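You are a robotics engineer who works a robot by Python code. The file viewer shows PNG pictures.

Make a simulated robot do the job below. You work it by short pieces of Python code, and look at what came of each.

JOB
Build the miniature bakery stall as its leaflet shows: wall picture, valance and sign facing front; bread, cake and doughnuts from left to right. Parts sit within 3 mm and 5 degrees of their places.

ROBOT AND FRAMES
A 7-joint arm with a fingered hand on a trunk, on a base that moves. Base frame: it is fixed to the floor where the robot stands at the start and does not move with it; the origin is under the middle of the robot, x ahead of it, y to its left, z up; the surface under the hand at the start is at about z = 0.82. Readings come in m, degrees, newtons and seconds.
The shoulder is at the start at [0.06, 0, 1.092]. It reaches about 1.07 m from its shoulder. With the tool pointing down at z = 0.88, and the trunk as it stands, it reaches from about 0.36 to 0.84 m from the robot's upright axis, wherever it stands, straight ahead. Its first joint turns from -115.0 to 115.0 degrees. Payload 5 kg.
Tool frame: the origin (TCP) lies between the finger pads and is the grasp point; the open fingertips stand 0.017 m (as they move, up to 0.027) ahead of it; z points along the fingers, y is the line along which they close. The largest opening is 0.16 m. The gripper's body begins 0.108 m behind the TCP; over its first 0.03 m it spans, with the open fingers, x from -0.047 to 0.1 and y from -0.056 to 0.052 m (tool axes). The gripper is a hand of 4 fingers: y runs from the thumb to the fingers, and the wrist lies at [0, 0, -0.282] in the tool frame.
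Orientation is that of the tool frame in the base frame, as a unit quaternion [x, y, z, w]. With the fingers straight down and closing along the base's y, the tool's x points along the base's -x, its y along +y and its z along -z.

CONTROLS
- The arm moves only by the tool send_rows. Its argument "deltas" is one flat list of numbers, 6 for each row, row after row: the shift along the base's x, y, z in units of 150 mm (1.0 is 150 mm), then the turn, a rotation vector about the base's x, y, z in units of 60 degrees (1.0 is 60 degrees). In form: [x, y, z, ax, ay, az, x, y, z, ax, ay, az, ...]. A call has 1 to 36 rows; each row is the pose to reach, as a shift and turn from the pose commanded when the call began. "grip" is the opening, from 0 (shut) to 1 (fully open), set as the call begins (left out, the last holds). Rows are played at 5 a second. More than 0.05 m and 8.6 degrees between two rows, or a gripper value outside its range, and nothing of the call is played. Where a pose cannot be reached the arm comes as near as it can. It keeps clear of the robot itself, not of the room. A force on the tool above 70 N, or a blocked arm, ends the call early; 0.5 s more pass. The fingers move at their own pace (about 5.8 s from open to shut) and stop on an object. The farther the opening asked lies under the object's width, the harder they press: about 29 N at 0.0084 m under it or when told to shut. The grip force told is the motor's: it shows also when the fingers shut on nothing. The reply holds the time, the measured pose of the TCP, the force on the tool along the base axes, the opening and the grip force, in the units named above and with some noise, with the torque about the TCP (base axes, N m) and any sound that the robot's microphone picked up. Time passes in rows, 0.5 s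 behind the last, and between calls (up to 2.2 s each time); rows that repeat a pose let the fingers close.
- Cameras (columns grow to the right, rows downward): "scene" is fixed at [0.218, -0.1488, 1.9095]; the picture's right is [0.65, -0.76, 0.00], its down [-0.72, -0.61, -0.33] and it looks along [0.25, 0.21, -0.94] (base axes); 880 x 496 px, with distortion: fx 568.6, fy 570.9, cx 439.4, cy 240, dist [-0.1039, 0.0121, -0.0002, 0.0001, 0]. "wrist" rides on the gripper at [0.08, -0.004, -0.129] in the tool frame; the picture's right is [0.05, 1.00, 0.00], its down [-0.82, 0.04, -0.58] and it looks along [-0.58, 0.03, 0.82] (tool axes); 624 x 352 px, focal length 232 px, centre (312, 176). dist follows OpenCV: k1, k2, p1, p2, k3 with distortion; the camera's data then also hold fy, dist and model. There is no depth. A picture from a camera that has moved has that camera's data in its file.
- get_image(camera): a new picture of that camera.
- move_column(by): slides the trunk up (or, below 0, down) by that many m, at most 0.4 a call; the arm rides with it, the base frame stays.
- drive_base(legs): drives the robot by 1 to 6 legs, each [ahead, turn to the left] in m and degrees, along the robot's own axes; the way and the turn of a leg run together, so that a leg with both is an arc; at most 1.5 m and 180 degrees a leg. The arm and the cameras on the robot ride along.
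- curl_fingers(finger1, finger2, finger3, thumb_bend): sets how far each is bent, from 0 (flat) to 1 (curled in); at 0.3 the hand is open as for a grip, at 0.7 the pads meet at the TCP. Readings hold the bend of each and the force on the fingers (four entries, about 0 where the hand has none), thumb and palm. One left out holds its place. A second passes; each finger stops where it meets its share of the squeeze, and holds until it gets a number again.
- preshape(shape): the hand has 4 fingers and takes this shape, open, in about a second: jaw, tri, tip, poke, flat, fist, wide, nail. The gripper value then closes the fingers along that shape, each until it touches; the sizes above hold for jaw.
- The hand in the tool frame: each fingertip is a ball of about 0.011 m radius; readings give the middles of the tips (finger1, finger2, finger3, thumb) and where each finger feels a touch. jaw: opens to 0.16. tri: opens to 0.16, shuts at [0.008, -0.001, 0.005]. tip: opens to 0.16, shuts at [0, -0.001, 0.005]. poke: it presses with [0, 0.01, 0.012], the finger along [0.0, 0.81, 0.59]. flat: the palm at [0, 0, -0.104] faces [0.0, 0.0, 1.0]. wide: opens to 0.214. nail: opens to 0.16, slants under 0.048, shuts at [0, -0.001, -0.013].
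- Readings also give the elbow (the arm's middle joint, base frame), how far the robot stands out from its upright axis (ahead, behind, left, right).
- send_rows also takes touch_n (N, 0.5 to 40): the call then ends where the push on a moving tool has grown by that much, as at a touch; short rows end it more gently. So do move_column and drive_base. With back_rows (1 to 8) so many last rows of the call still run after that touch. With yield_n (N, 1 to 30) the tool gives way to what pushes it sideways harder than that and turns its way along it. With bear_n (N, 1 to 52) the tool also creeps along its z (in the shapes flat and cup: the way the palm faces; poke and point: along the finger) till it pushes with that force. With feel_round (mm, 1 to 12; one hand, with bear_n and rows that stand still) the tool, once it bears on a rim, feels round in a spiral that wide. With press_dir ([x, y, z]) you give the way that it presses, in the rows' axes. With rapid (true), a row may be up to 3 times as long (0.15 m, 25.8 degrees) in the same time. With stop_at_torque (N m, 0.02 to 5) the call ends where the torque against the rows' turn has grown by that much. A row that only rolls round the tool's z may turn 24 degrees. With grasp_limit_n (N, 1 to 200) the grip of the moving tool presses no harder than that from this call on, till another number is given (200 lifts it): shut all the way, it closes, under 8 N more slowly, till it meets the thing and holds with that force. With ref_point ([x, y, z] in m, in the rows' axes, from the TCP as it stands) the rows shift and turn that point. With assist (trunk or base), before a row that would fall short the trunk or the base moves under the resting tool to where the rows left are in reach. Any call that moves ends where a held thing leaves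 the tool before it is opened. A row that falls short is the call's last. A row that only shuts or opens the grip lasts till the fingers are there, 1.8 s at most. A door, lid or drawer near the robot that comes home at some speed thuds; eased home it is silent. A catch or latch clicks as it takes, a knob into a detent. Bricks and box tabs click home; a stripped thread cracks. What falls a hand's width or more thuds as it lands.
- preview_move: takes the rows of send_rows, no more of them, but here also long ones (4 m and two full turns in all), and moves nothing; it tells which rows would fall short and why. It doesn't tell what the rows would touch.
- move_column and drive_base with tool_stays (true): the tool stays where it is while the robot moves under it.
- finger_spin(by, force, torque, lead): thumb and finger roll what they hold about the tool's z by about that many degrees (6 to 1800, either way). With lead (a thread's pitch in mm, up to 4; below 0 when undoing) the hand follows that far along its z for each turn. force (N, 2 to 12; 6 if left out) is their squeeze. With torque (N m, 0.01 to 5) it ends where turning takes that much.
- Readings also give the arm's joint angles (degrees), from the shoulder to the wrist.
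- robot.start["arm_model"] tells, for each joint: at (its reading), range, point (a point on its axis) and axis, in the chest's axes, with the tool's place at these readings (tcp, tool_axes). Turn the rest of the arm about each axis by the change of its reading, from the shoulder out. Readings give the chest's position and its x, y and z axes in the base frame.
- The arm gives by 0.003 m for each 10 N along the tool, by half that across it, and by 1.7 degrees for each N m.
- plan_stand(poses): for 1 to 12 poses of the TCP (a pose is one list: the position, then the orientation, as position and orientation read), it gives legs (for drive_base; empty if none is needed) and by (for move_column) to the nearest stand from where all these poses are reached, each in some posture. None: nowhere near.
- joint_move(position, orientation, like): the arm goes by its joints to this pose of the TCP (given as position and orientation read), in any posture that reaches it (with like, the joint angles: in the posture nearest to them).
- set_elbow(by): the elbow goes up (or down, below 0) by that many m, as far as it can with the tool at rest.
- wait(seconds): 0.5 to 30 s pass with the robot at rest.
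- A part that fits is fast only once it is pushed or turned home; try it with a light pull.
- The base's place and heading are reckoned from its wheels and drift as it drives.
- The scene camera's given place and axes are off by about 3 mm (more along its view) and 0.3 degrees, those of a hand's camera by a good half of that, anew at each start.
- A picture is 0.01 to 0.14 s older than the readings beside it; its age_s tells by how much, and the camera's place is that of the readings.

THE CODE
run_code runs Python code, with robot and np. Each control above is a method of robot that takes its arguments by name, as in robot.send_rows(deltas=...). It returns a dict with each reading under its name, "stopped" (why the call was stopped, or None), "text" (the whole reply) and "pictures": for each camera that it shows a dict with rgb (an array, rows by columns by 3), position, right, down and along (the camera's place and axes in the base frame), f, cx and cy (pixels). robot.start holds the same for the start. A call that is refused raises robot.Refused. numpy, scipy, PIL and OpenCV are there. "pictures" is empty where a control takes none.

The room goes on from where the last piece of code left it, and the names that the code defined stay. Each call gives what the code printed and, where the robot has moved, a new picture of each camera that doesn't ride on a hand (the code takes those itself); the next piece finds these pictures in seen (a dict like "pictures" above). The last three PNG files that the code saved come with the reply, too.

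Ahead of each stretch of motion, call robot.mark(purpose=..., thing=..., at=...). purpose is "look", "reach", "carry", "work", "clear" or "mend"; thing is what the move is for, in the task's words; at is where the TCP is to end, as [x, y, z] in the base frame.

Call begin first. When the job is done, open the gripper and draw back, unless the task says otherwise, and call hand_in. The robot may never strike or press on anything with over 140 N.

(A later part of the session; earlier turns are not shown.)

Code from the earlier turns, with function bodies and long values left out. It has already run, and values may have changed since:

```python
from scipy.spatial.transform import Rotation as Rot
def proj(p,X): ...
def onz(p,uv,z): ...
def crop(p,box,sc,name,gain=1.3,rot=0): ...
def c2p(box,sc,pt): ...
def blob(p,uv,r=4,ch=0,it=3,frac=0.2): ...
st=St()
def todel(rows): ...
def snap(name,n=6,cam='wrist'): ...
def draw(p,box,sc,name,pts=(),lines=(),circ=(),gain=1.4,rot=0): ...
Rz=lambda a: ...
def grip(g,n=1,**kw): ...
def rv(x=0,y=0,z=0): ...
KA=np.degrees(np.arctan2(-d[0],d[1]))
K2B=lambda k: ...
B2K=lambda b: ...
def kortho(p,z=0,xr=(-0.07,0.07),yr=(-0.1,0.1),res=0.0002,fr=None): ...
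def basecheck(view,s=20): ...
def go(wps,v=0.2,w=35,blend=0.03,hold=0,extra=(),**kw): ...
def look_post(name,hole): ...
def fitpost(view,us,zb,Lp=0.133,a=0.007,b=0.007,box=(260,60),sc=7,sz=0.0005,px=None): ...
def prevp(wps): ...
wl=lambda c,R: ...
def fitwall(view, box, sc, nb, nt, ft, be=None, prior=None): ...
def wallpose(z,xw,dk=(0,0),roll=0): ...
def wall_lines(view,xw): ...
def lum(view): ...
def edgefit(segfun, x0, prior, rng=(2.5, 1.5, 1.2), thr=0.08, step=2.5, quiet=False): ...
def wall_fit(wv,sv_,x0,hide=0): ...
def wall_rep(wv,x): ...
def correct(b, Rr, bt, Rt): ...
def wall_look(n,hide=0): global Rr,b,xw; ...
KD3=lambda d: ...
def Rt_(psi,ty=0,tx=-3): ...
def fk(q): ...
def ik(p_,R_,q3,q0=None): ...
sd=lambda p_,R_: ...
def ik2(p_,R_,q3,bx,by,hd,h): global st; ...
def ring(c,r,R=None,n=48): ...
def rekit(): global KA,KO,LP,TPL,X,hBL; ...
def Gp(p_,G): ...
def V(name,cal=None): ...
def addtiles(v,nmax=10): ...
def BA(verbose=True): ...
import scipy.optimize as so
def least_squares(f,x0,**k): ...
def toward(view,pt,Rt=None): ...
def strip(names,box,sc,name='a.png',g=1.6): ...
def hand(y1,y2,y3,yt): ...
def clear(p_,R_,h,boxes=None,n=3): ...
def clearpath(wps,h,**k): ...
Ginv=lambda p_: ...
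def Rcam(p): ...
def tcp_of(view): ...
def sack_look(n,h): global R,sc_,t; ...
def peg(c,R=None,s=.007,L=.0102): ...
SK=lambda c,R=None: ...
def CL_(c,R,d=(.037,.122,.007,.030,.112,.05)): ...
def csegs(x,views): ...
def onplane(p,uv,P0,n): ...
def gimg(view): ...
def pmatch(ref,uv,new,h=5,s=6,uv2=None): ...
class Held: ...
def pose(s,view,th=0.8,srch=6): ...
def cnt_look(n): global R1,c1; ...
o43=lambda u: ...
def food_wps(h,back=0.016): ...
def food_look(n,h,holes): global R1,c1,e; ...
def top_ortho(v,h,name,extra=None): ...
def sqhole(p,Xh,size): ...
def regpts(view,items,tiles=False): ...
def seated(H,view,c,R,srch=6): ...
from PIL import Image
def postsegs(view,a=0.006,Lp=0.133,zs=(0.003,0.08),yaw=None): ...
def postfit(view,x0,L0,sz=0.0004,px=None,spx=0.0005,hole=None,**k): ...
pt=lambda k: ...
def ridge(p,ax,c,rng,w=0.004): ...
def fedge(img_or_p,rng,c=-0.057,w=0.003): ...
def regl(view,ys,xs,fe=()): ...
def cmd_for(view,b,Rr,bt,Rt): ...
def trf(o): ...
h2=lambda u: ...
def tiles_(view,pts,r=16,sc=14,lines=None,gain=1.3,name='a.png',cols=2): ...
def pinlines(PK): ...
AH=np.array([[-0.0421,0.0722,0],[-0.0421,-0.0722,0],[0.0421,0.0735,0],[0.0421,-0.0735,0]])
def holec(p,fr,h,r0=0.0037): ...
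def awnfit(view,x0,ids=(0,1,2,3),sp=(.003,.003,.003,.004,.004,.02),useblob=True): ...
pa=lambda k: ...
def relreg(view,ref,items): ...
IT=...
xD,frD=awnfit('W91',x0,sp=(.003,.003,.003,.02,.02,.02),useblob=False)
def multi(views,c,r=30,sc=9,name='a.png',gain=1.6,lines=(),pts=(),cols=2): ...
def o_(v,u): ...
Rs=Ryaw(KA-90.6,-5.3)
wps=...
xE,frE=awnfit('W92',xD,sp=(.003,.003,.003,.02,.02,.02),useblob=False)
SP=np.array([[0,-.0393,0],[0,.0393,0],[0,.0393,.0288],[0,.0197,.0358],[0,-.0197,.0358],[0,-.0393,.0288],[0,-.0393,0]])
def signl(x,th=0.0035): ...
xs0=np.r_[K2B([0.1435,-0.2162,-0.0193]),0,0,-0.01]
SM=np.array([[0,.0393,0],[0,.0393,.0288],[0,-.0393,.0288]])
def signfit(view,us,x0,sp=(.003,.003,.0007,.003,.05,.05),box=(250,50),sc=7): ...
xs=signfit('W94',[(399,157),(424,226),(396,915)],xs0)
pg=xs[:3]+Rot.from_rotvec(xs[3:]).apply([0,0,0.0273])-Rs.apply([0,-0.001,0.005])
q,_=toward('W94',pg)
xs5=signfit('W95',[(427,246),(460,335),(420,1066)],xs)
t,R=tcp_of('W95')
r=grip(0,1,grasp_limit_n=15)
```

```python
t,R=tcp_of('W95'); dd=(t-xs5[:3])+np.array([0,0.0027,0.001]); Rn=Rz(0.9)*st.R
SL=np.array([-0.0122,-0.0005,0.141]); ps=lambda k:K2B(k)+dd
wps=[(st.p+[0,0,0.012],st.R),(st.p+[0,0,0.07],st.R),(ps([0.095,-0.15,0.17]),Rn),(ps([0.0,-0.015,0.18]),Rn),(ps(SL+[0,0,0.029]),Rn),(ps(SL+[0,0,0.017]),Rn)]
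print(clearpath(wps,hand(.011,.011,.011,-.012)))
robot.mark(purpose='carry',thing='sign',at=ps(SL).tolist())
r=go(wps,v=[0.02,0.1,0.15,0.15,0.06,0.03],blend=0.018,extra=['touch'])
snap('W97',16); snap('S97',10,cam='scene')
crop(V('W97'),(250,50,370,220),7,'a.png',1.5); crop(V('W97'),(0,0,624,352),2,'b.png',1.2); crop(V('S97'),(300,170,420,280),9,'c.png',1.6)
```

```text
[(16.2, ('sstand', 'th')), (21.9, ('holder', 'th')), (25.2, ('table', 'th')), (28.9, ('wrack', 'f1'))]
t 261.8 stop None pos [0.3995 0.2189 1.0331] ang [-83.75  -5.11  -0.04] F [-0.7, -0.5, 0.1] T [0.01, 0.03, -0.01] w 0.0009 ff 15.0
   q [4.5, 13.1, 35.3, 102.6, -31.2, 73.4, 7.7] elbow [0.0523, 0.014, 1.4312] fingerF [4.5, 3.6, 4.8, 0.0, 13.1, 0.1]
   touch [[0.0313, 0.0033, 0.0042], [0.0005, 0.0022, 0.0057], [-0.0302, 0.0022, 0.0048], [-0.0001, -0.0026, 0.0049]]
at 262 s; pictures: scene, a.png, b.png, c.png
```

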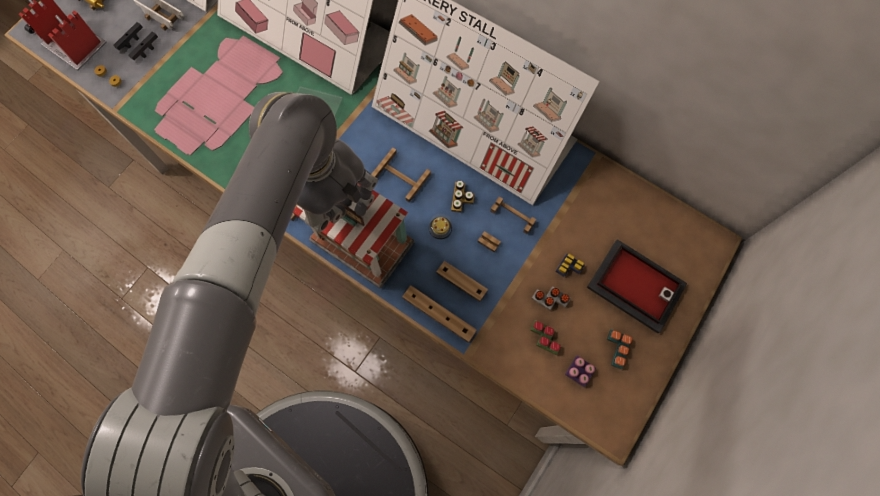

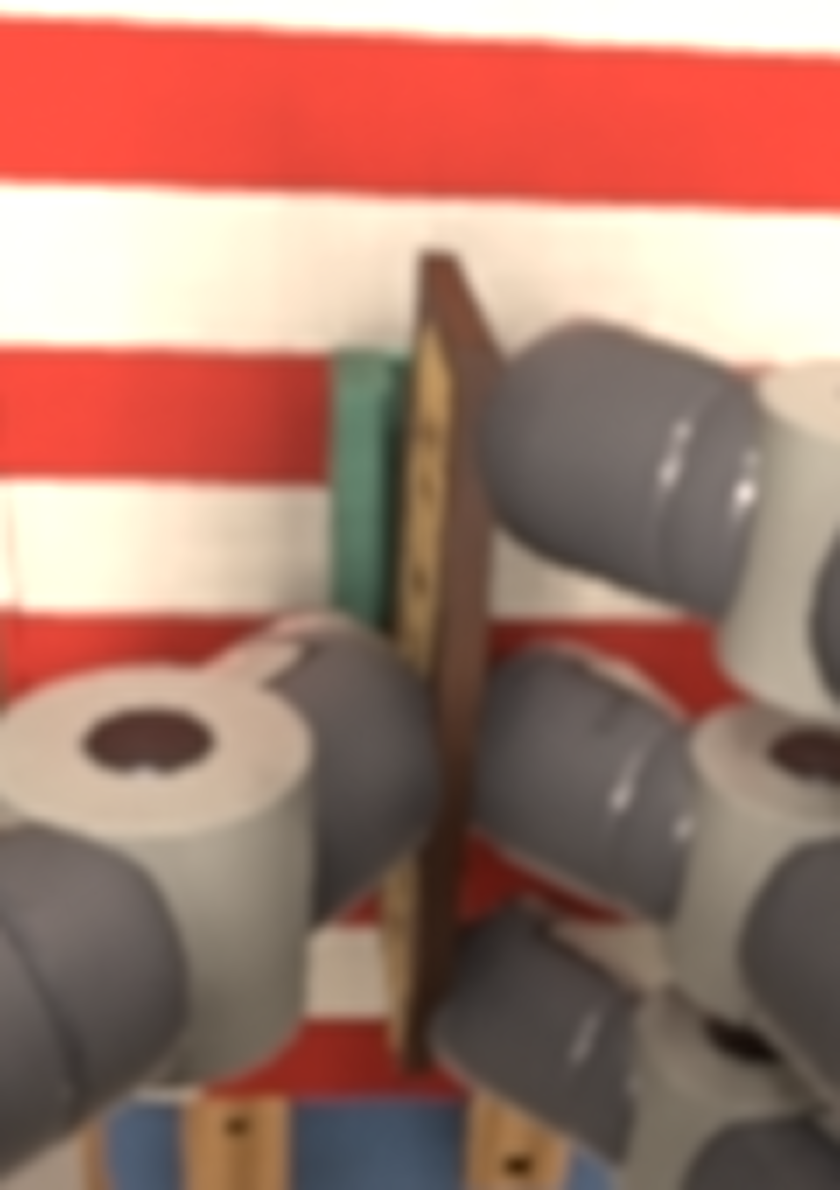

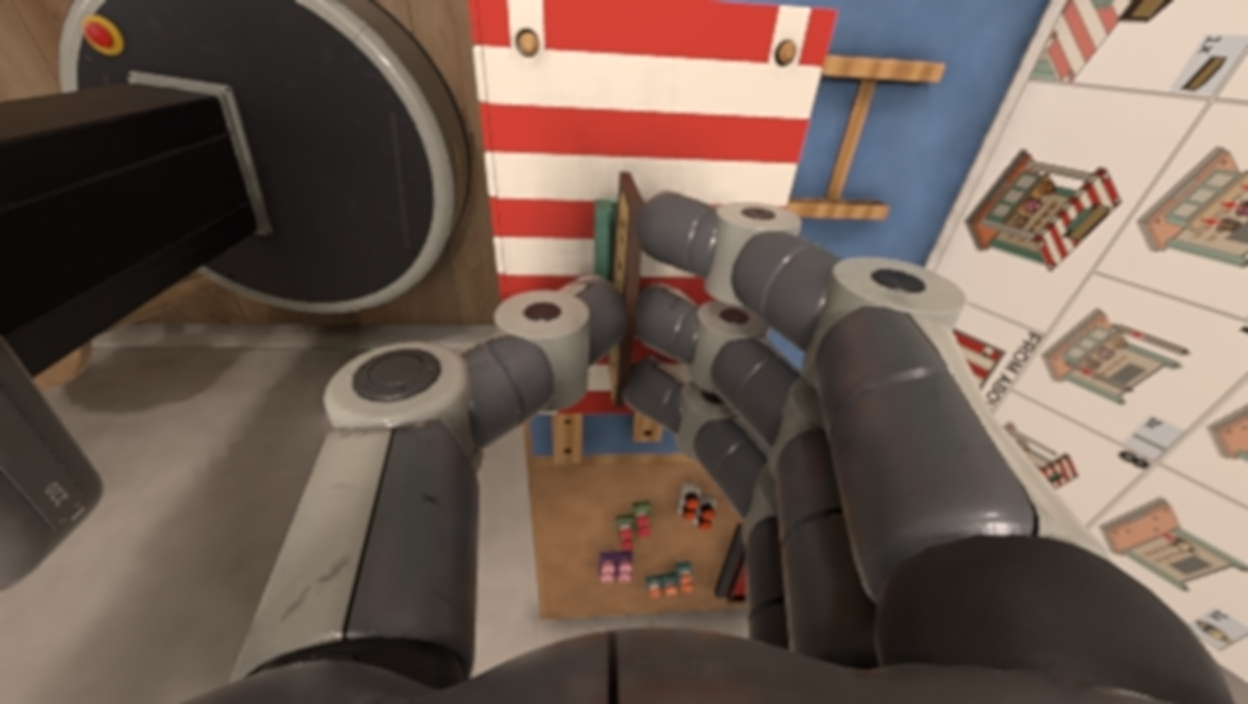

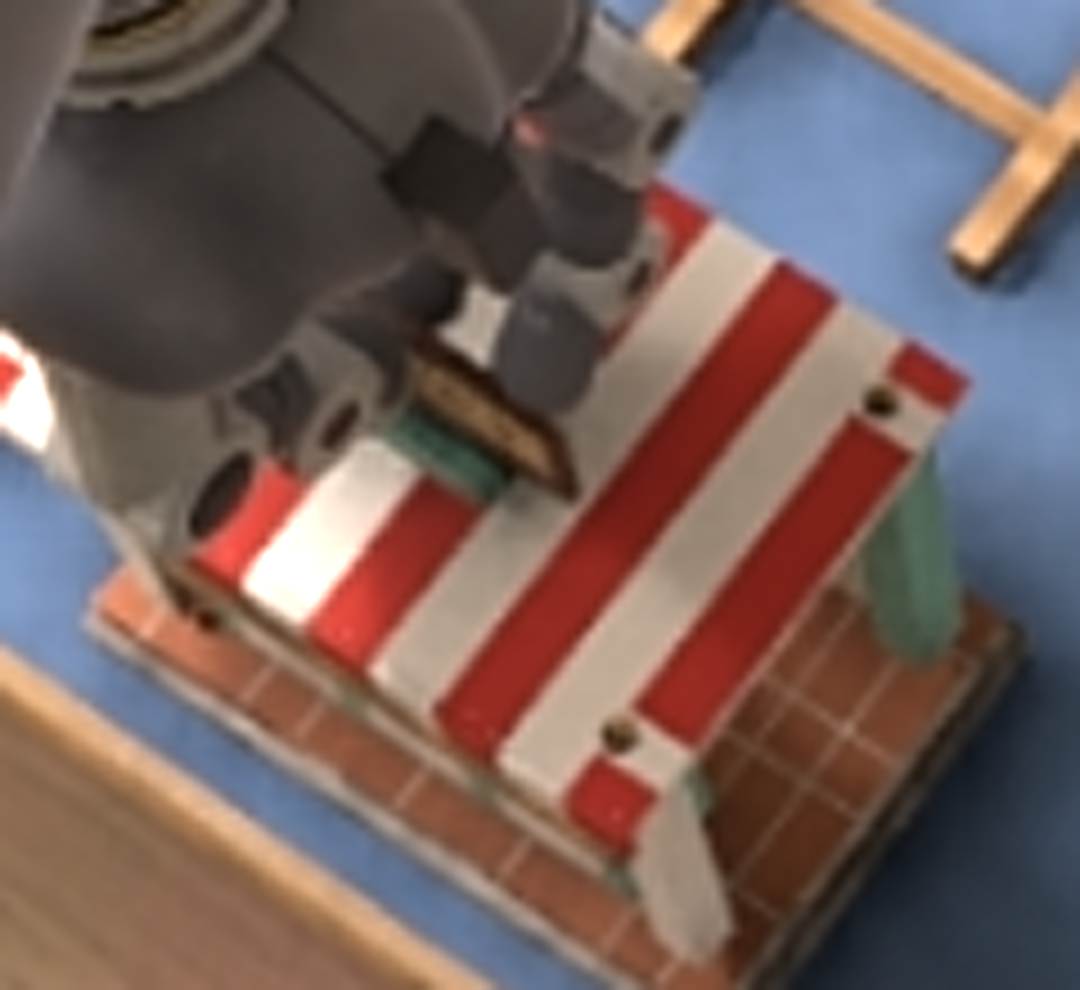

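```python
zA=0.1399
ITA=[((-0.05,0.066,zA),.012,.008,.0002),((0.048,0.07,zA),.013,.008,.0002),((-0.054,0.031,zA),.006,.012,.0002),((0.052,0.047,zA),.006,.012,.0002),((-0.054,0.016,zA),.006,.012,.0002)]+IT[4:5]+IT[6:7]
relreg('W93','W92',ITA); relreg('W97','W92',ITA)
ims=[]
for v,z in (('W92',0.141),('W92',0.152),('W93',0.141),('W93',0.152),('W97',0.152)):
    im=np.ascontiguousarray(np.clip(kortho(V(v),z,(-0.022,-0.002),(-0.04,0.04),.00008)*1.7,0,255).astype(np.uint8)); im[125,::6]=(255,255,0)
    for k in (212,500,788): im[::6,k]=(255,255,0)
    ims.append(im)
Image.fromarray(np.vstack(ims)).save('b.png')
t5,R5=tcp_of('W95'); t,R=tcp_of('W97')
x0=np.r_[t+R.apply(R5.inv().apply(xs5[:3]-t5)),(R*R5.inv()*Rot.from_rotvec(xs5[3:])).as_rotvec()]; print(B2K(x0[:3]))
xs7=signfit('W97',[(437,252),(473,341),(415,1073)],x0,sp=(.003,.001,.0007,.005,.1,.05))
draw(V('W97'),(250,50,370,220),7,'a.png',lines=signl(xs7),gain=1.5)
draw(V('S97'),(335,195,375,235),24,'c.png',lines=signl(xs7),gain=1.8)
```

```text
relreg [(0.5, 0.8, 0.93), (0.9, 0.9, 0.99), (0.5, 0.8, 0.98), (0.8, 0.9, 0.98), (0.6, 1.2, 0.94), (1.0, -1.0, 0.93), (0.6, -0.5, 0.92)] corr [-0.7  0.6  1.1  0.8 -0.2 -0.5] res [ 0.  -0.2 -0.1 -0.   0.1 -0.   0.   0.1 -0.   0.4 -0.1 -0.1  0.2  0. ]
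relreg [(-0.3, -0.7, 0.97), (0.3, -0.6, 0.94), (-0.5, -0.8, 0.99), (0.2, -0.7, 0.97), (-0.5, -0.4, 0.93), (1.1, -2.8, 0.93), (0.4, -1.1, 0.9)] corr [ 0.3 -1.   0.5  0.  -1.  -0.1] res [-0.1 -0.1 -0.2 -0.   0.1 -0.   0.  -0.   0.3  0.6 -0.3 -0.2  0.   0.2]
[-0.0114 -0.001   0.1563]
sign kit [-11.3  -1.5 156.7] rot [-0.47  0.61 -0.78] res [ 0.  -0.2 -0.   0.2  0.  -0.1]
at 262 s; pictures: b.png, a.png, c.png
```

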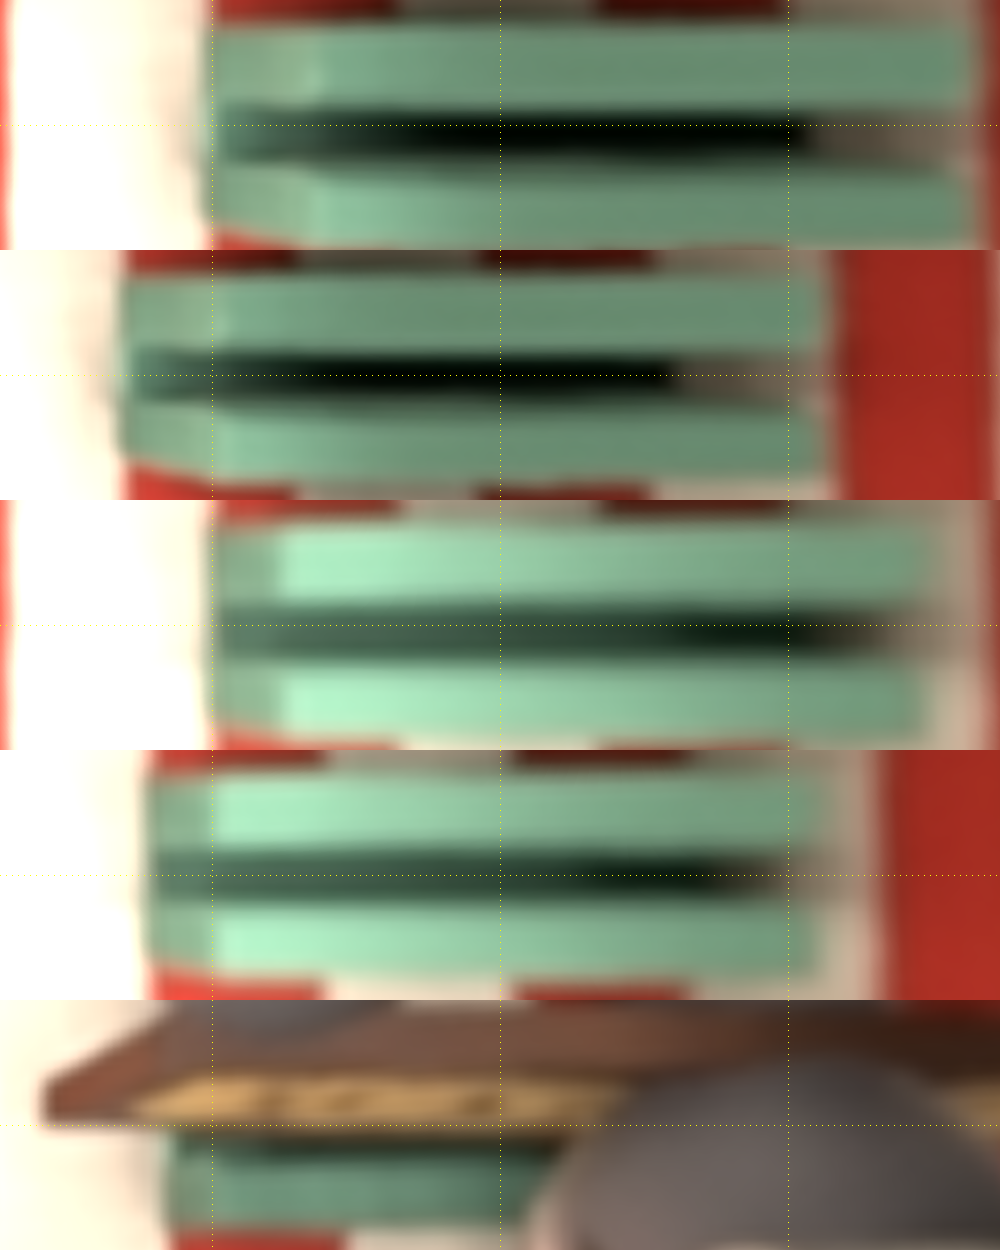

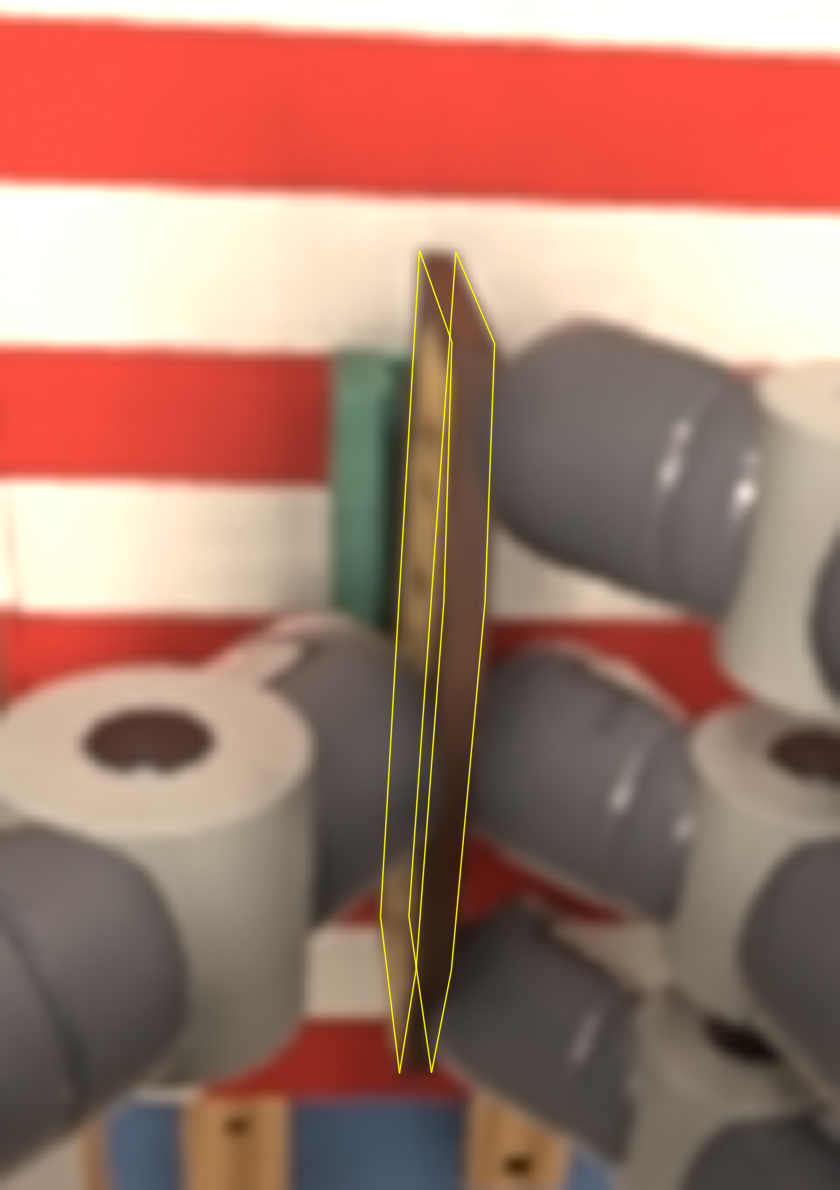

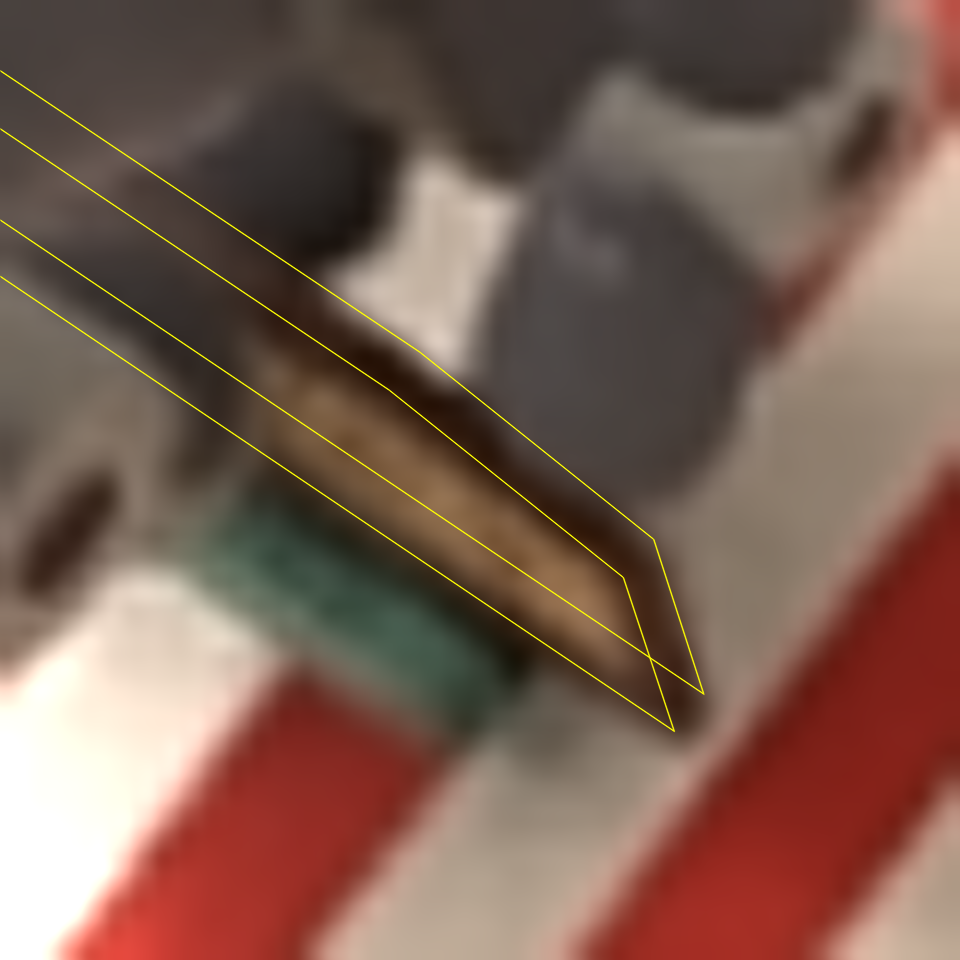

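```python
z0=st.p[2]
q,Rq=cmd_for('W97',xs7[:3],Rot.from_rotvec(xs7[3:]),K2B([-0.0121,-0.0003,0.1545]),rv(-0.15,0.3,0))
r=go([(q,Rq),(q-[0,0,0.016],Rq)],v=[0.008,0.012],w=4,touch_n=2.5,blend=0.001,extra=['touch'])
print('down',z0-st.p[2])
snap('W98',14); snap('S98',10,cam='scene'); relreg('W98','W92',ITA)
t7,R7=tcp_of('W97'); t,R=tcp_of('W98')
xs8=np.r_[t+R.apply(R7.inv().apply(xs7[:3]-t7)),(R*R7.inv()*Rot.from_rotvec(xs7[3:])).as_rotvec()]; print(B2K(xs8[:3]),np.degrees(xs8[3:]))
draw(V('W98'),(250,50,370,220),7,'a.png',lines=signl(xs8),gain=1.5)
draw(V('S98'),(335,195,375,235),24,'c.png',lines=signl(xs8),gain=1.8)
```

```text
t 264.1 stop stopped in row 9: the force on the tool changed by as much as was asked; the commanded pose now lies on the row's line, as far along as the tool got pos [0.3995 0.2208 1.0207] ang [-83.03  -5.54   0.31] F [0.7, 0.2, 0.5] T [0.0, 0.0, -0.01] w 0.0009 ff 15.2
   q [6.4, 13.8, 37.7, 104.3, -31.4, 70.6, 9.3] elbow [0.0607, 0.0104, 1.4308] fingerF [4.9, 3.7, 5.5, 0.0, 14.4, 0.1]
   touch [[0.0312, 0.0032, 0.0042], [-0.0002, 0.0015, 0.0046], [-0.0297, 0.0003, 0.0052], [0.0003, -0.0023, 0.0052]]
down 0.015156627334931061
relreg [(-0.4, 0.9, 0.97), (0.1, 0.8, 0.95), (-0.6, 0.9, 0.99), (-0.1, 0.7, 0.97), (-0.7, 1.2, 0.94), (0.7, -1.6, 0.91), (0.3, 0.6, 0.92)] corr [ 0.8  0.4  1.1 -0.1 -2.3 -2.1] res [-0.1 -0.1 -0.2 -0.1  0.2  0.1  0.  -0.   0.3  0.7 -0.3 -0.4 -0.1  0.3]
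[-0.0122  0.0002  0.1439] [-0.1669  0.3656 -0.1641]
at 264 s; pictures: scene, a.png, c.png
```

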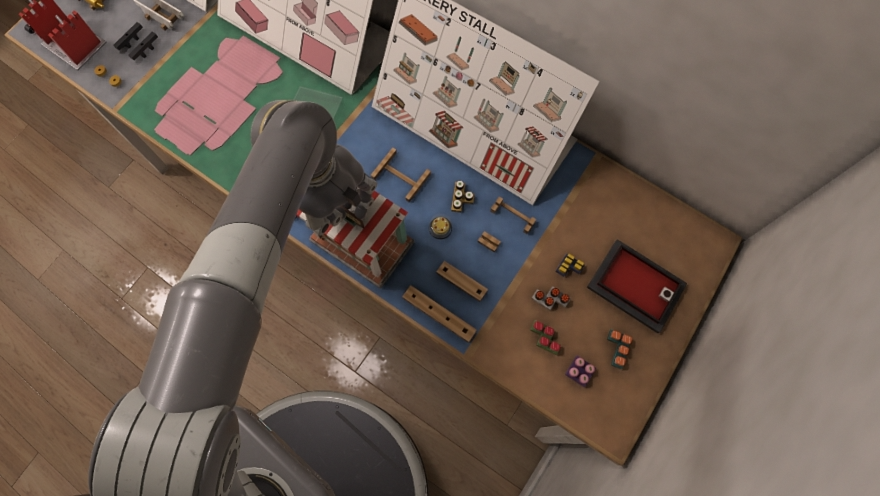

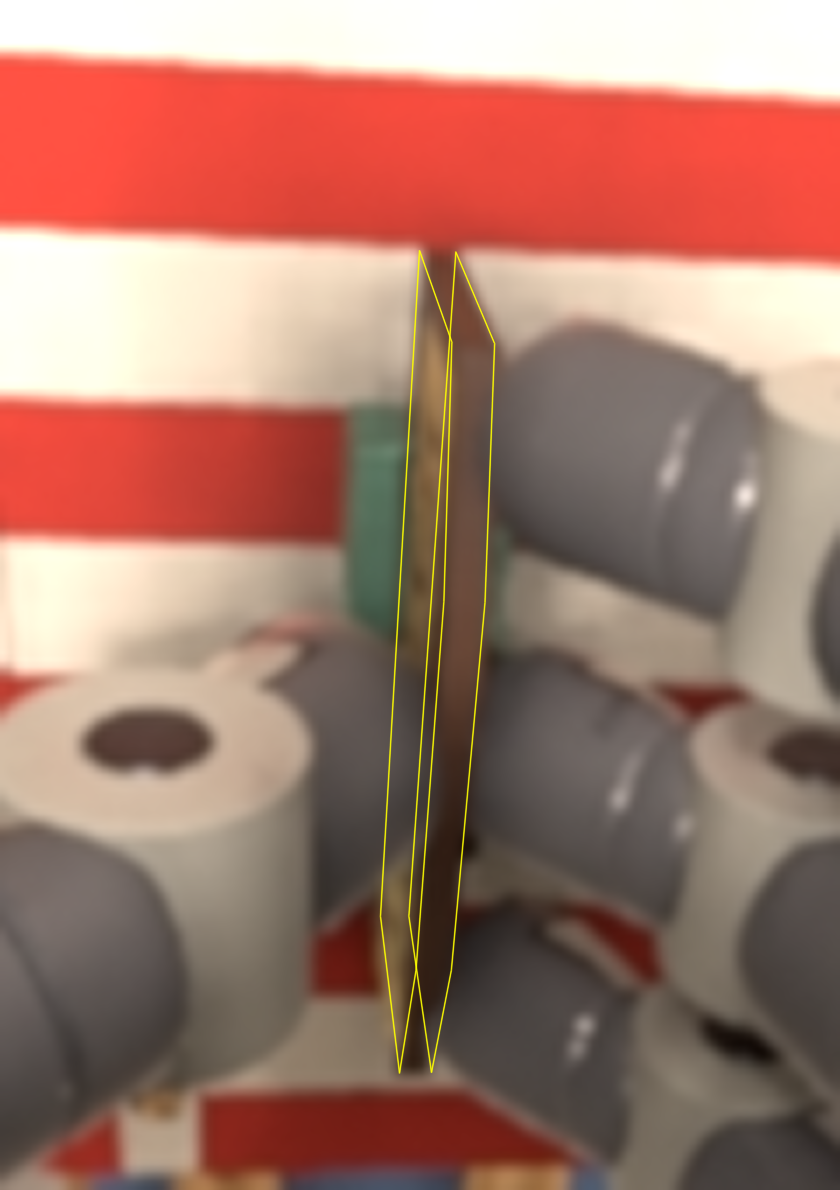

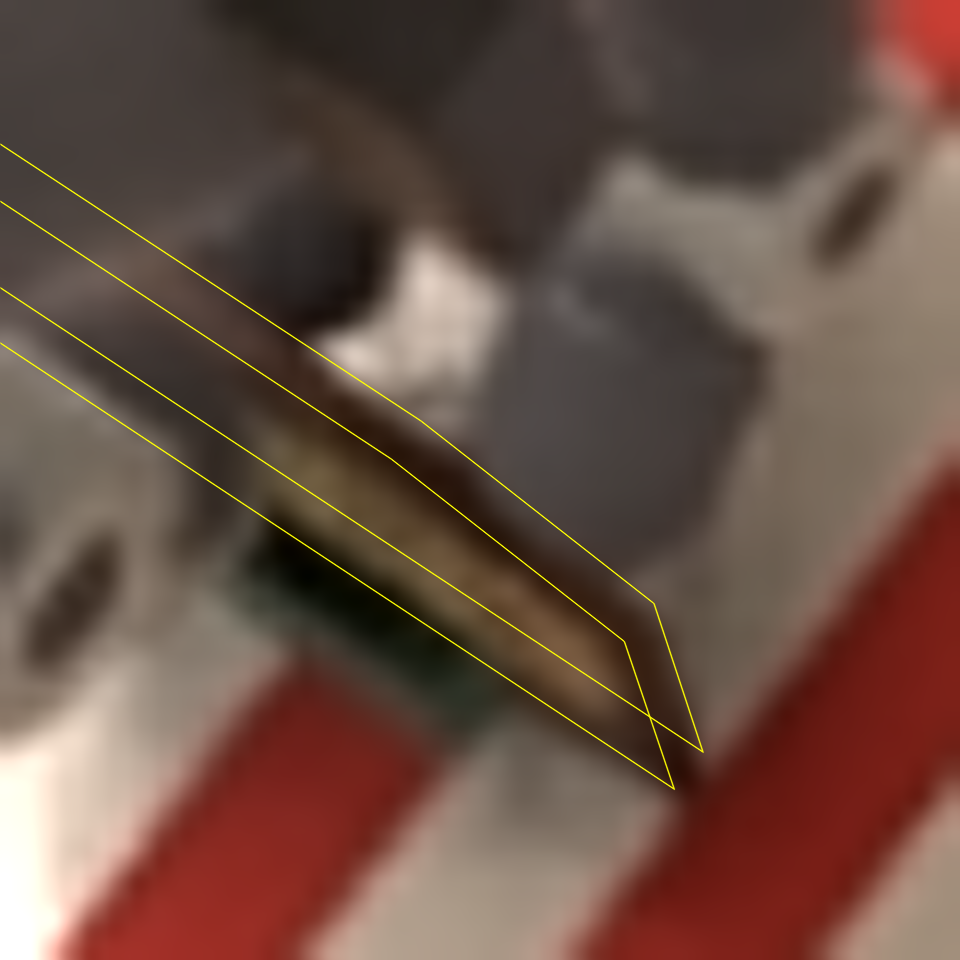

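```python
pend=K2B([-0.075,-0.15,0.27])
robot.mark(purpose='clear',thing='sign',at=pend.tolist())
r=grip(0.03,1)
snap('W99',14); snap('S99',10,cam='scene'); relreg('W99','W92',ITA)
xn=np.r_[K2B([-0.0122,-0.0005,0.142]),0,0,0]
draw(V('W99'),(250,50,370,220),7,'a.png',lines=signl(xn),gain=1.5)
crop(V('W99'),(290,75,335,125),22,'b.png',1.7)
draw(V('S99'),(335,195,375,235),24,'c.png',lines=signl(xn),gain=1.8)
```

```text
t 265.4 stop None pos [0.3995 0.2208 1.0205] ang [-83.2   -5.47   0.41] F [-0.1, -0.7, -0.8] T [-0.02, -0.02, 0.03] w 0.0304 ff 0.1
   q [6.4, 13.8, 37.7, 104.3, -31.4, 70.5, 9.4] elbow [0.0599, 0.0134, 1.4318] fingerF [0.0, 0.0, 0.1, 0.0, 0.0, 0.0]
   fingertips [[0.0293, 0.0254, 0.006], [0.0003, 0.0249, 0.0064], [-0.0306, 0.0244, 0.0059], [0.0004, -0.0276, 0.0041]]
relreg [(-0.6, 0.7, 0.97), (-0.1, 0.8, 0.95), (-0.8, 0.7, 0.99), (-0.2, 0.8, 0.97), (-0.8, 1.0, 0.93), (0.9, -2.5, 0.86), (0.4, 0.2, 0.94)] corr [ 0.8  0.3  1.1  0.2 -2.  -0.4] res [-0.1 -0.1 -0.1 -0.1  0.1  0.1  0.   0.   0.3  0.6 -0.2 -0.5 -0.   0.2]
at 265 s; pictures: scene, a.png, b.png, c.png
```

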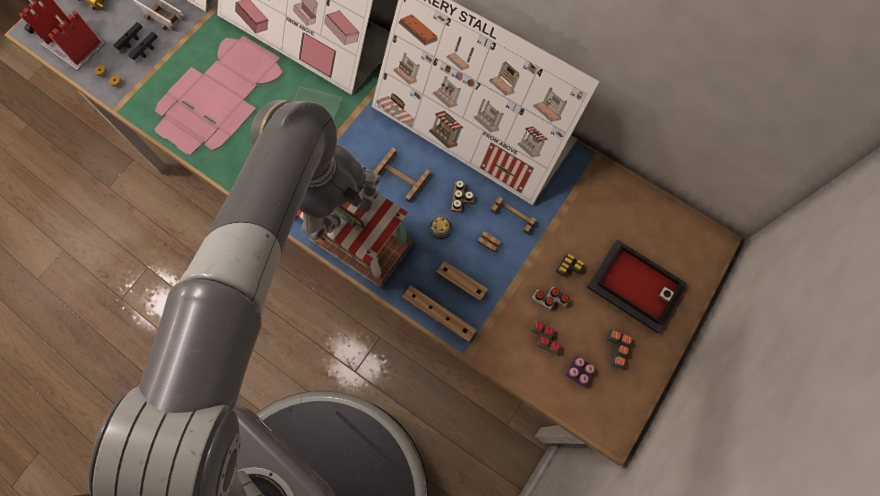

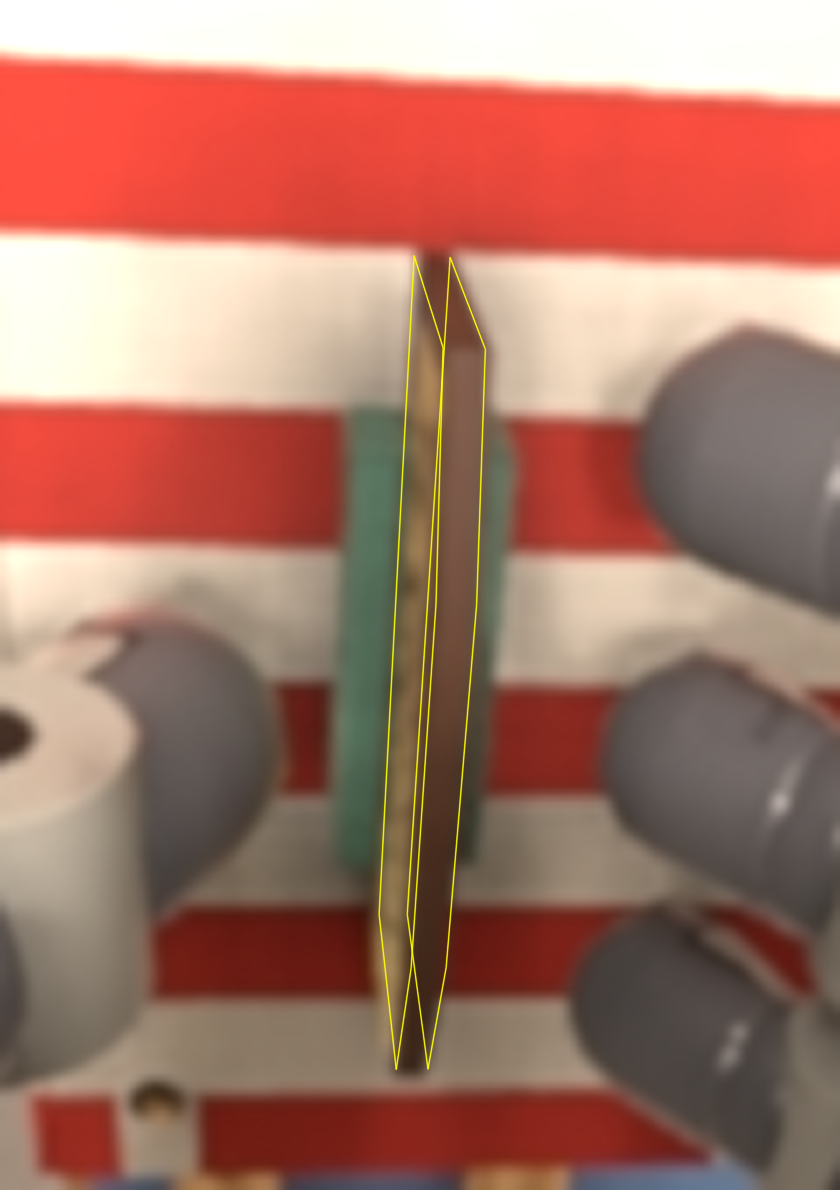

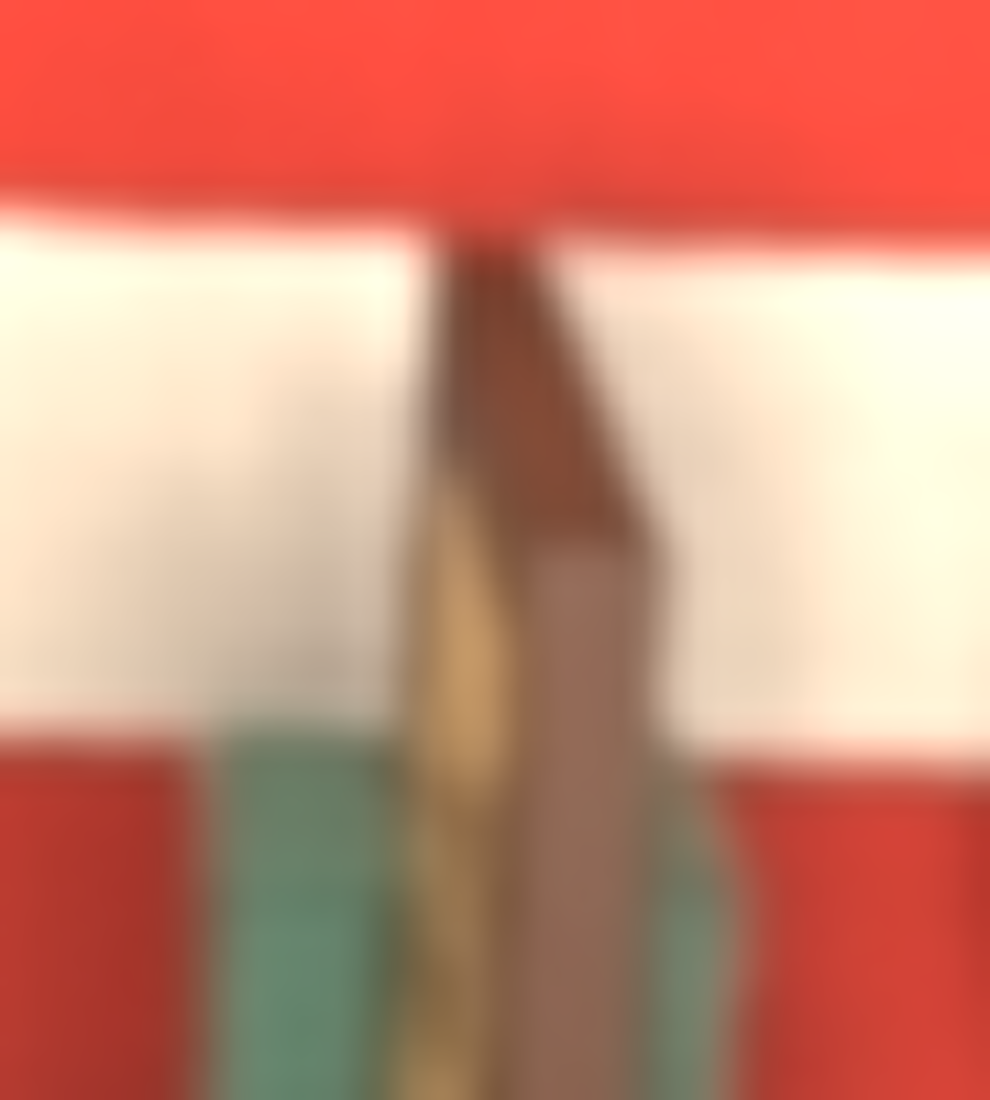

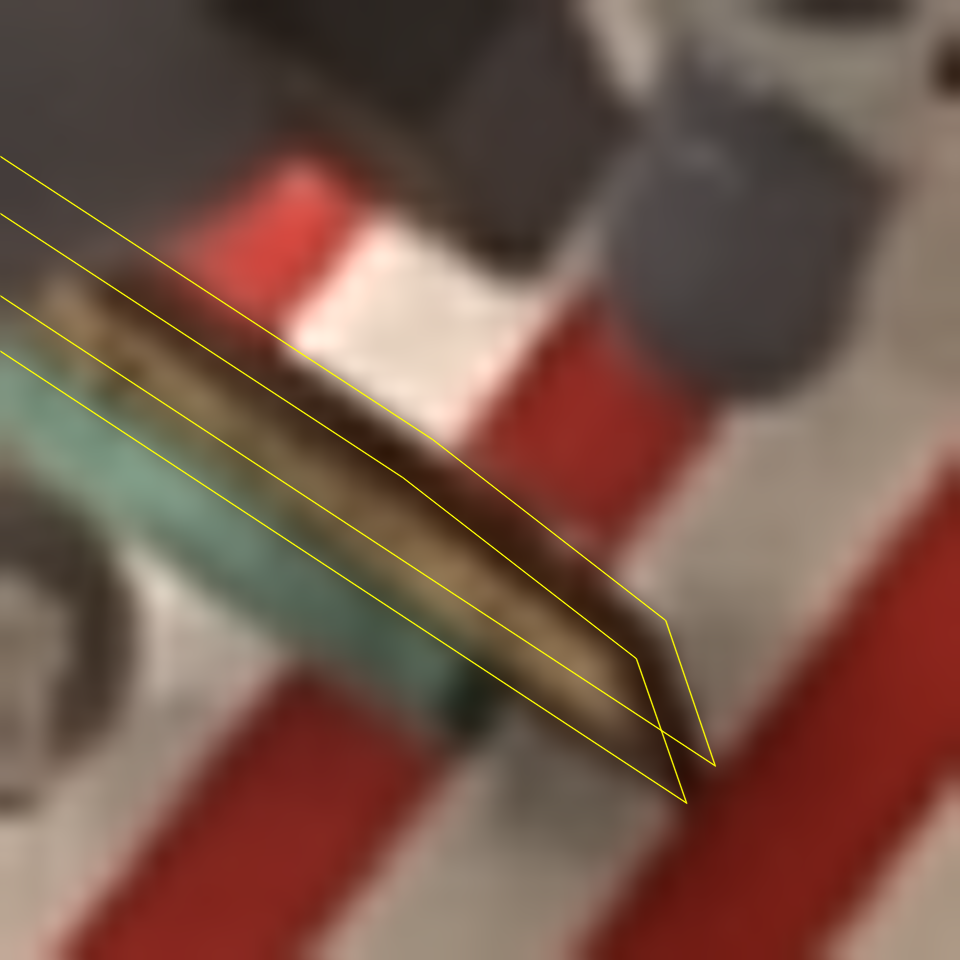

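```python
pend=K2B([-0.085,0.17,0.27]); wps=[(st.p+[0,0,0.045],st.R),(pend,st.R)]
pv=robot.preview_move(deltas=todel(wps))['text']; print(pv[:80])
if pv.startswith('every row'):
    robot.mark(purpose='clear',thing='sign',at=pend.tolist())
    r=go(wps,v=[0.07,0.15],blend=0.02,grip=1.0)
    snap('W100',16); snap('S100',16,cam='scene')
    crop(V('S100'),(285,155,425,295),8,'a.png',1.5)
    crop(V('W100'),(0,0,624,352),2,'b.png',1.3)
    draw(V('S100'),(322,188,374,236),20,'c.png',lines=signl(xn),gain=1.7)
    p=V('S100')
    for i in range(4):
        u=blob(p,proj(p,frE(AH[i]))[0],r=3,ch=0); print(np.round(B2K(np.ravel(onz(p,u,frE(AH[i])[2])))*1e3,1))
```

```text
every row is in reach
fingertips at the last pose, as now bent (base frame): [[0
t 268.0 stop None pos [0.3094 0.3792 1.1127] ang [-83.2   -5.54   0.32] F [0.2, 0.2, -0.6] T [-0.01, 0.02, 0.0] w 0.1594 ff 0.0
   q [-12.0, 14.9, 42.8, 90.0, -40.9, 89.8, 23.5] elbow [0.0533, 0.0517, 1.4299] fingerF [0.0, 0.1, 0.0, 0.0, 0.0, 0.0]
[-42.7  71.8 139.8]
[-43.5 -72.5 139.9]
[ 41.3  73.1 139.8]
[ 41.2 -74.  139.9]
at 268 s; pictures: scene, a.png, b.png, c.png
```

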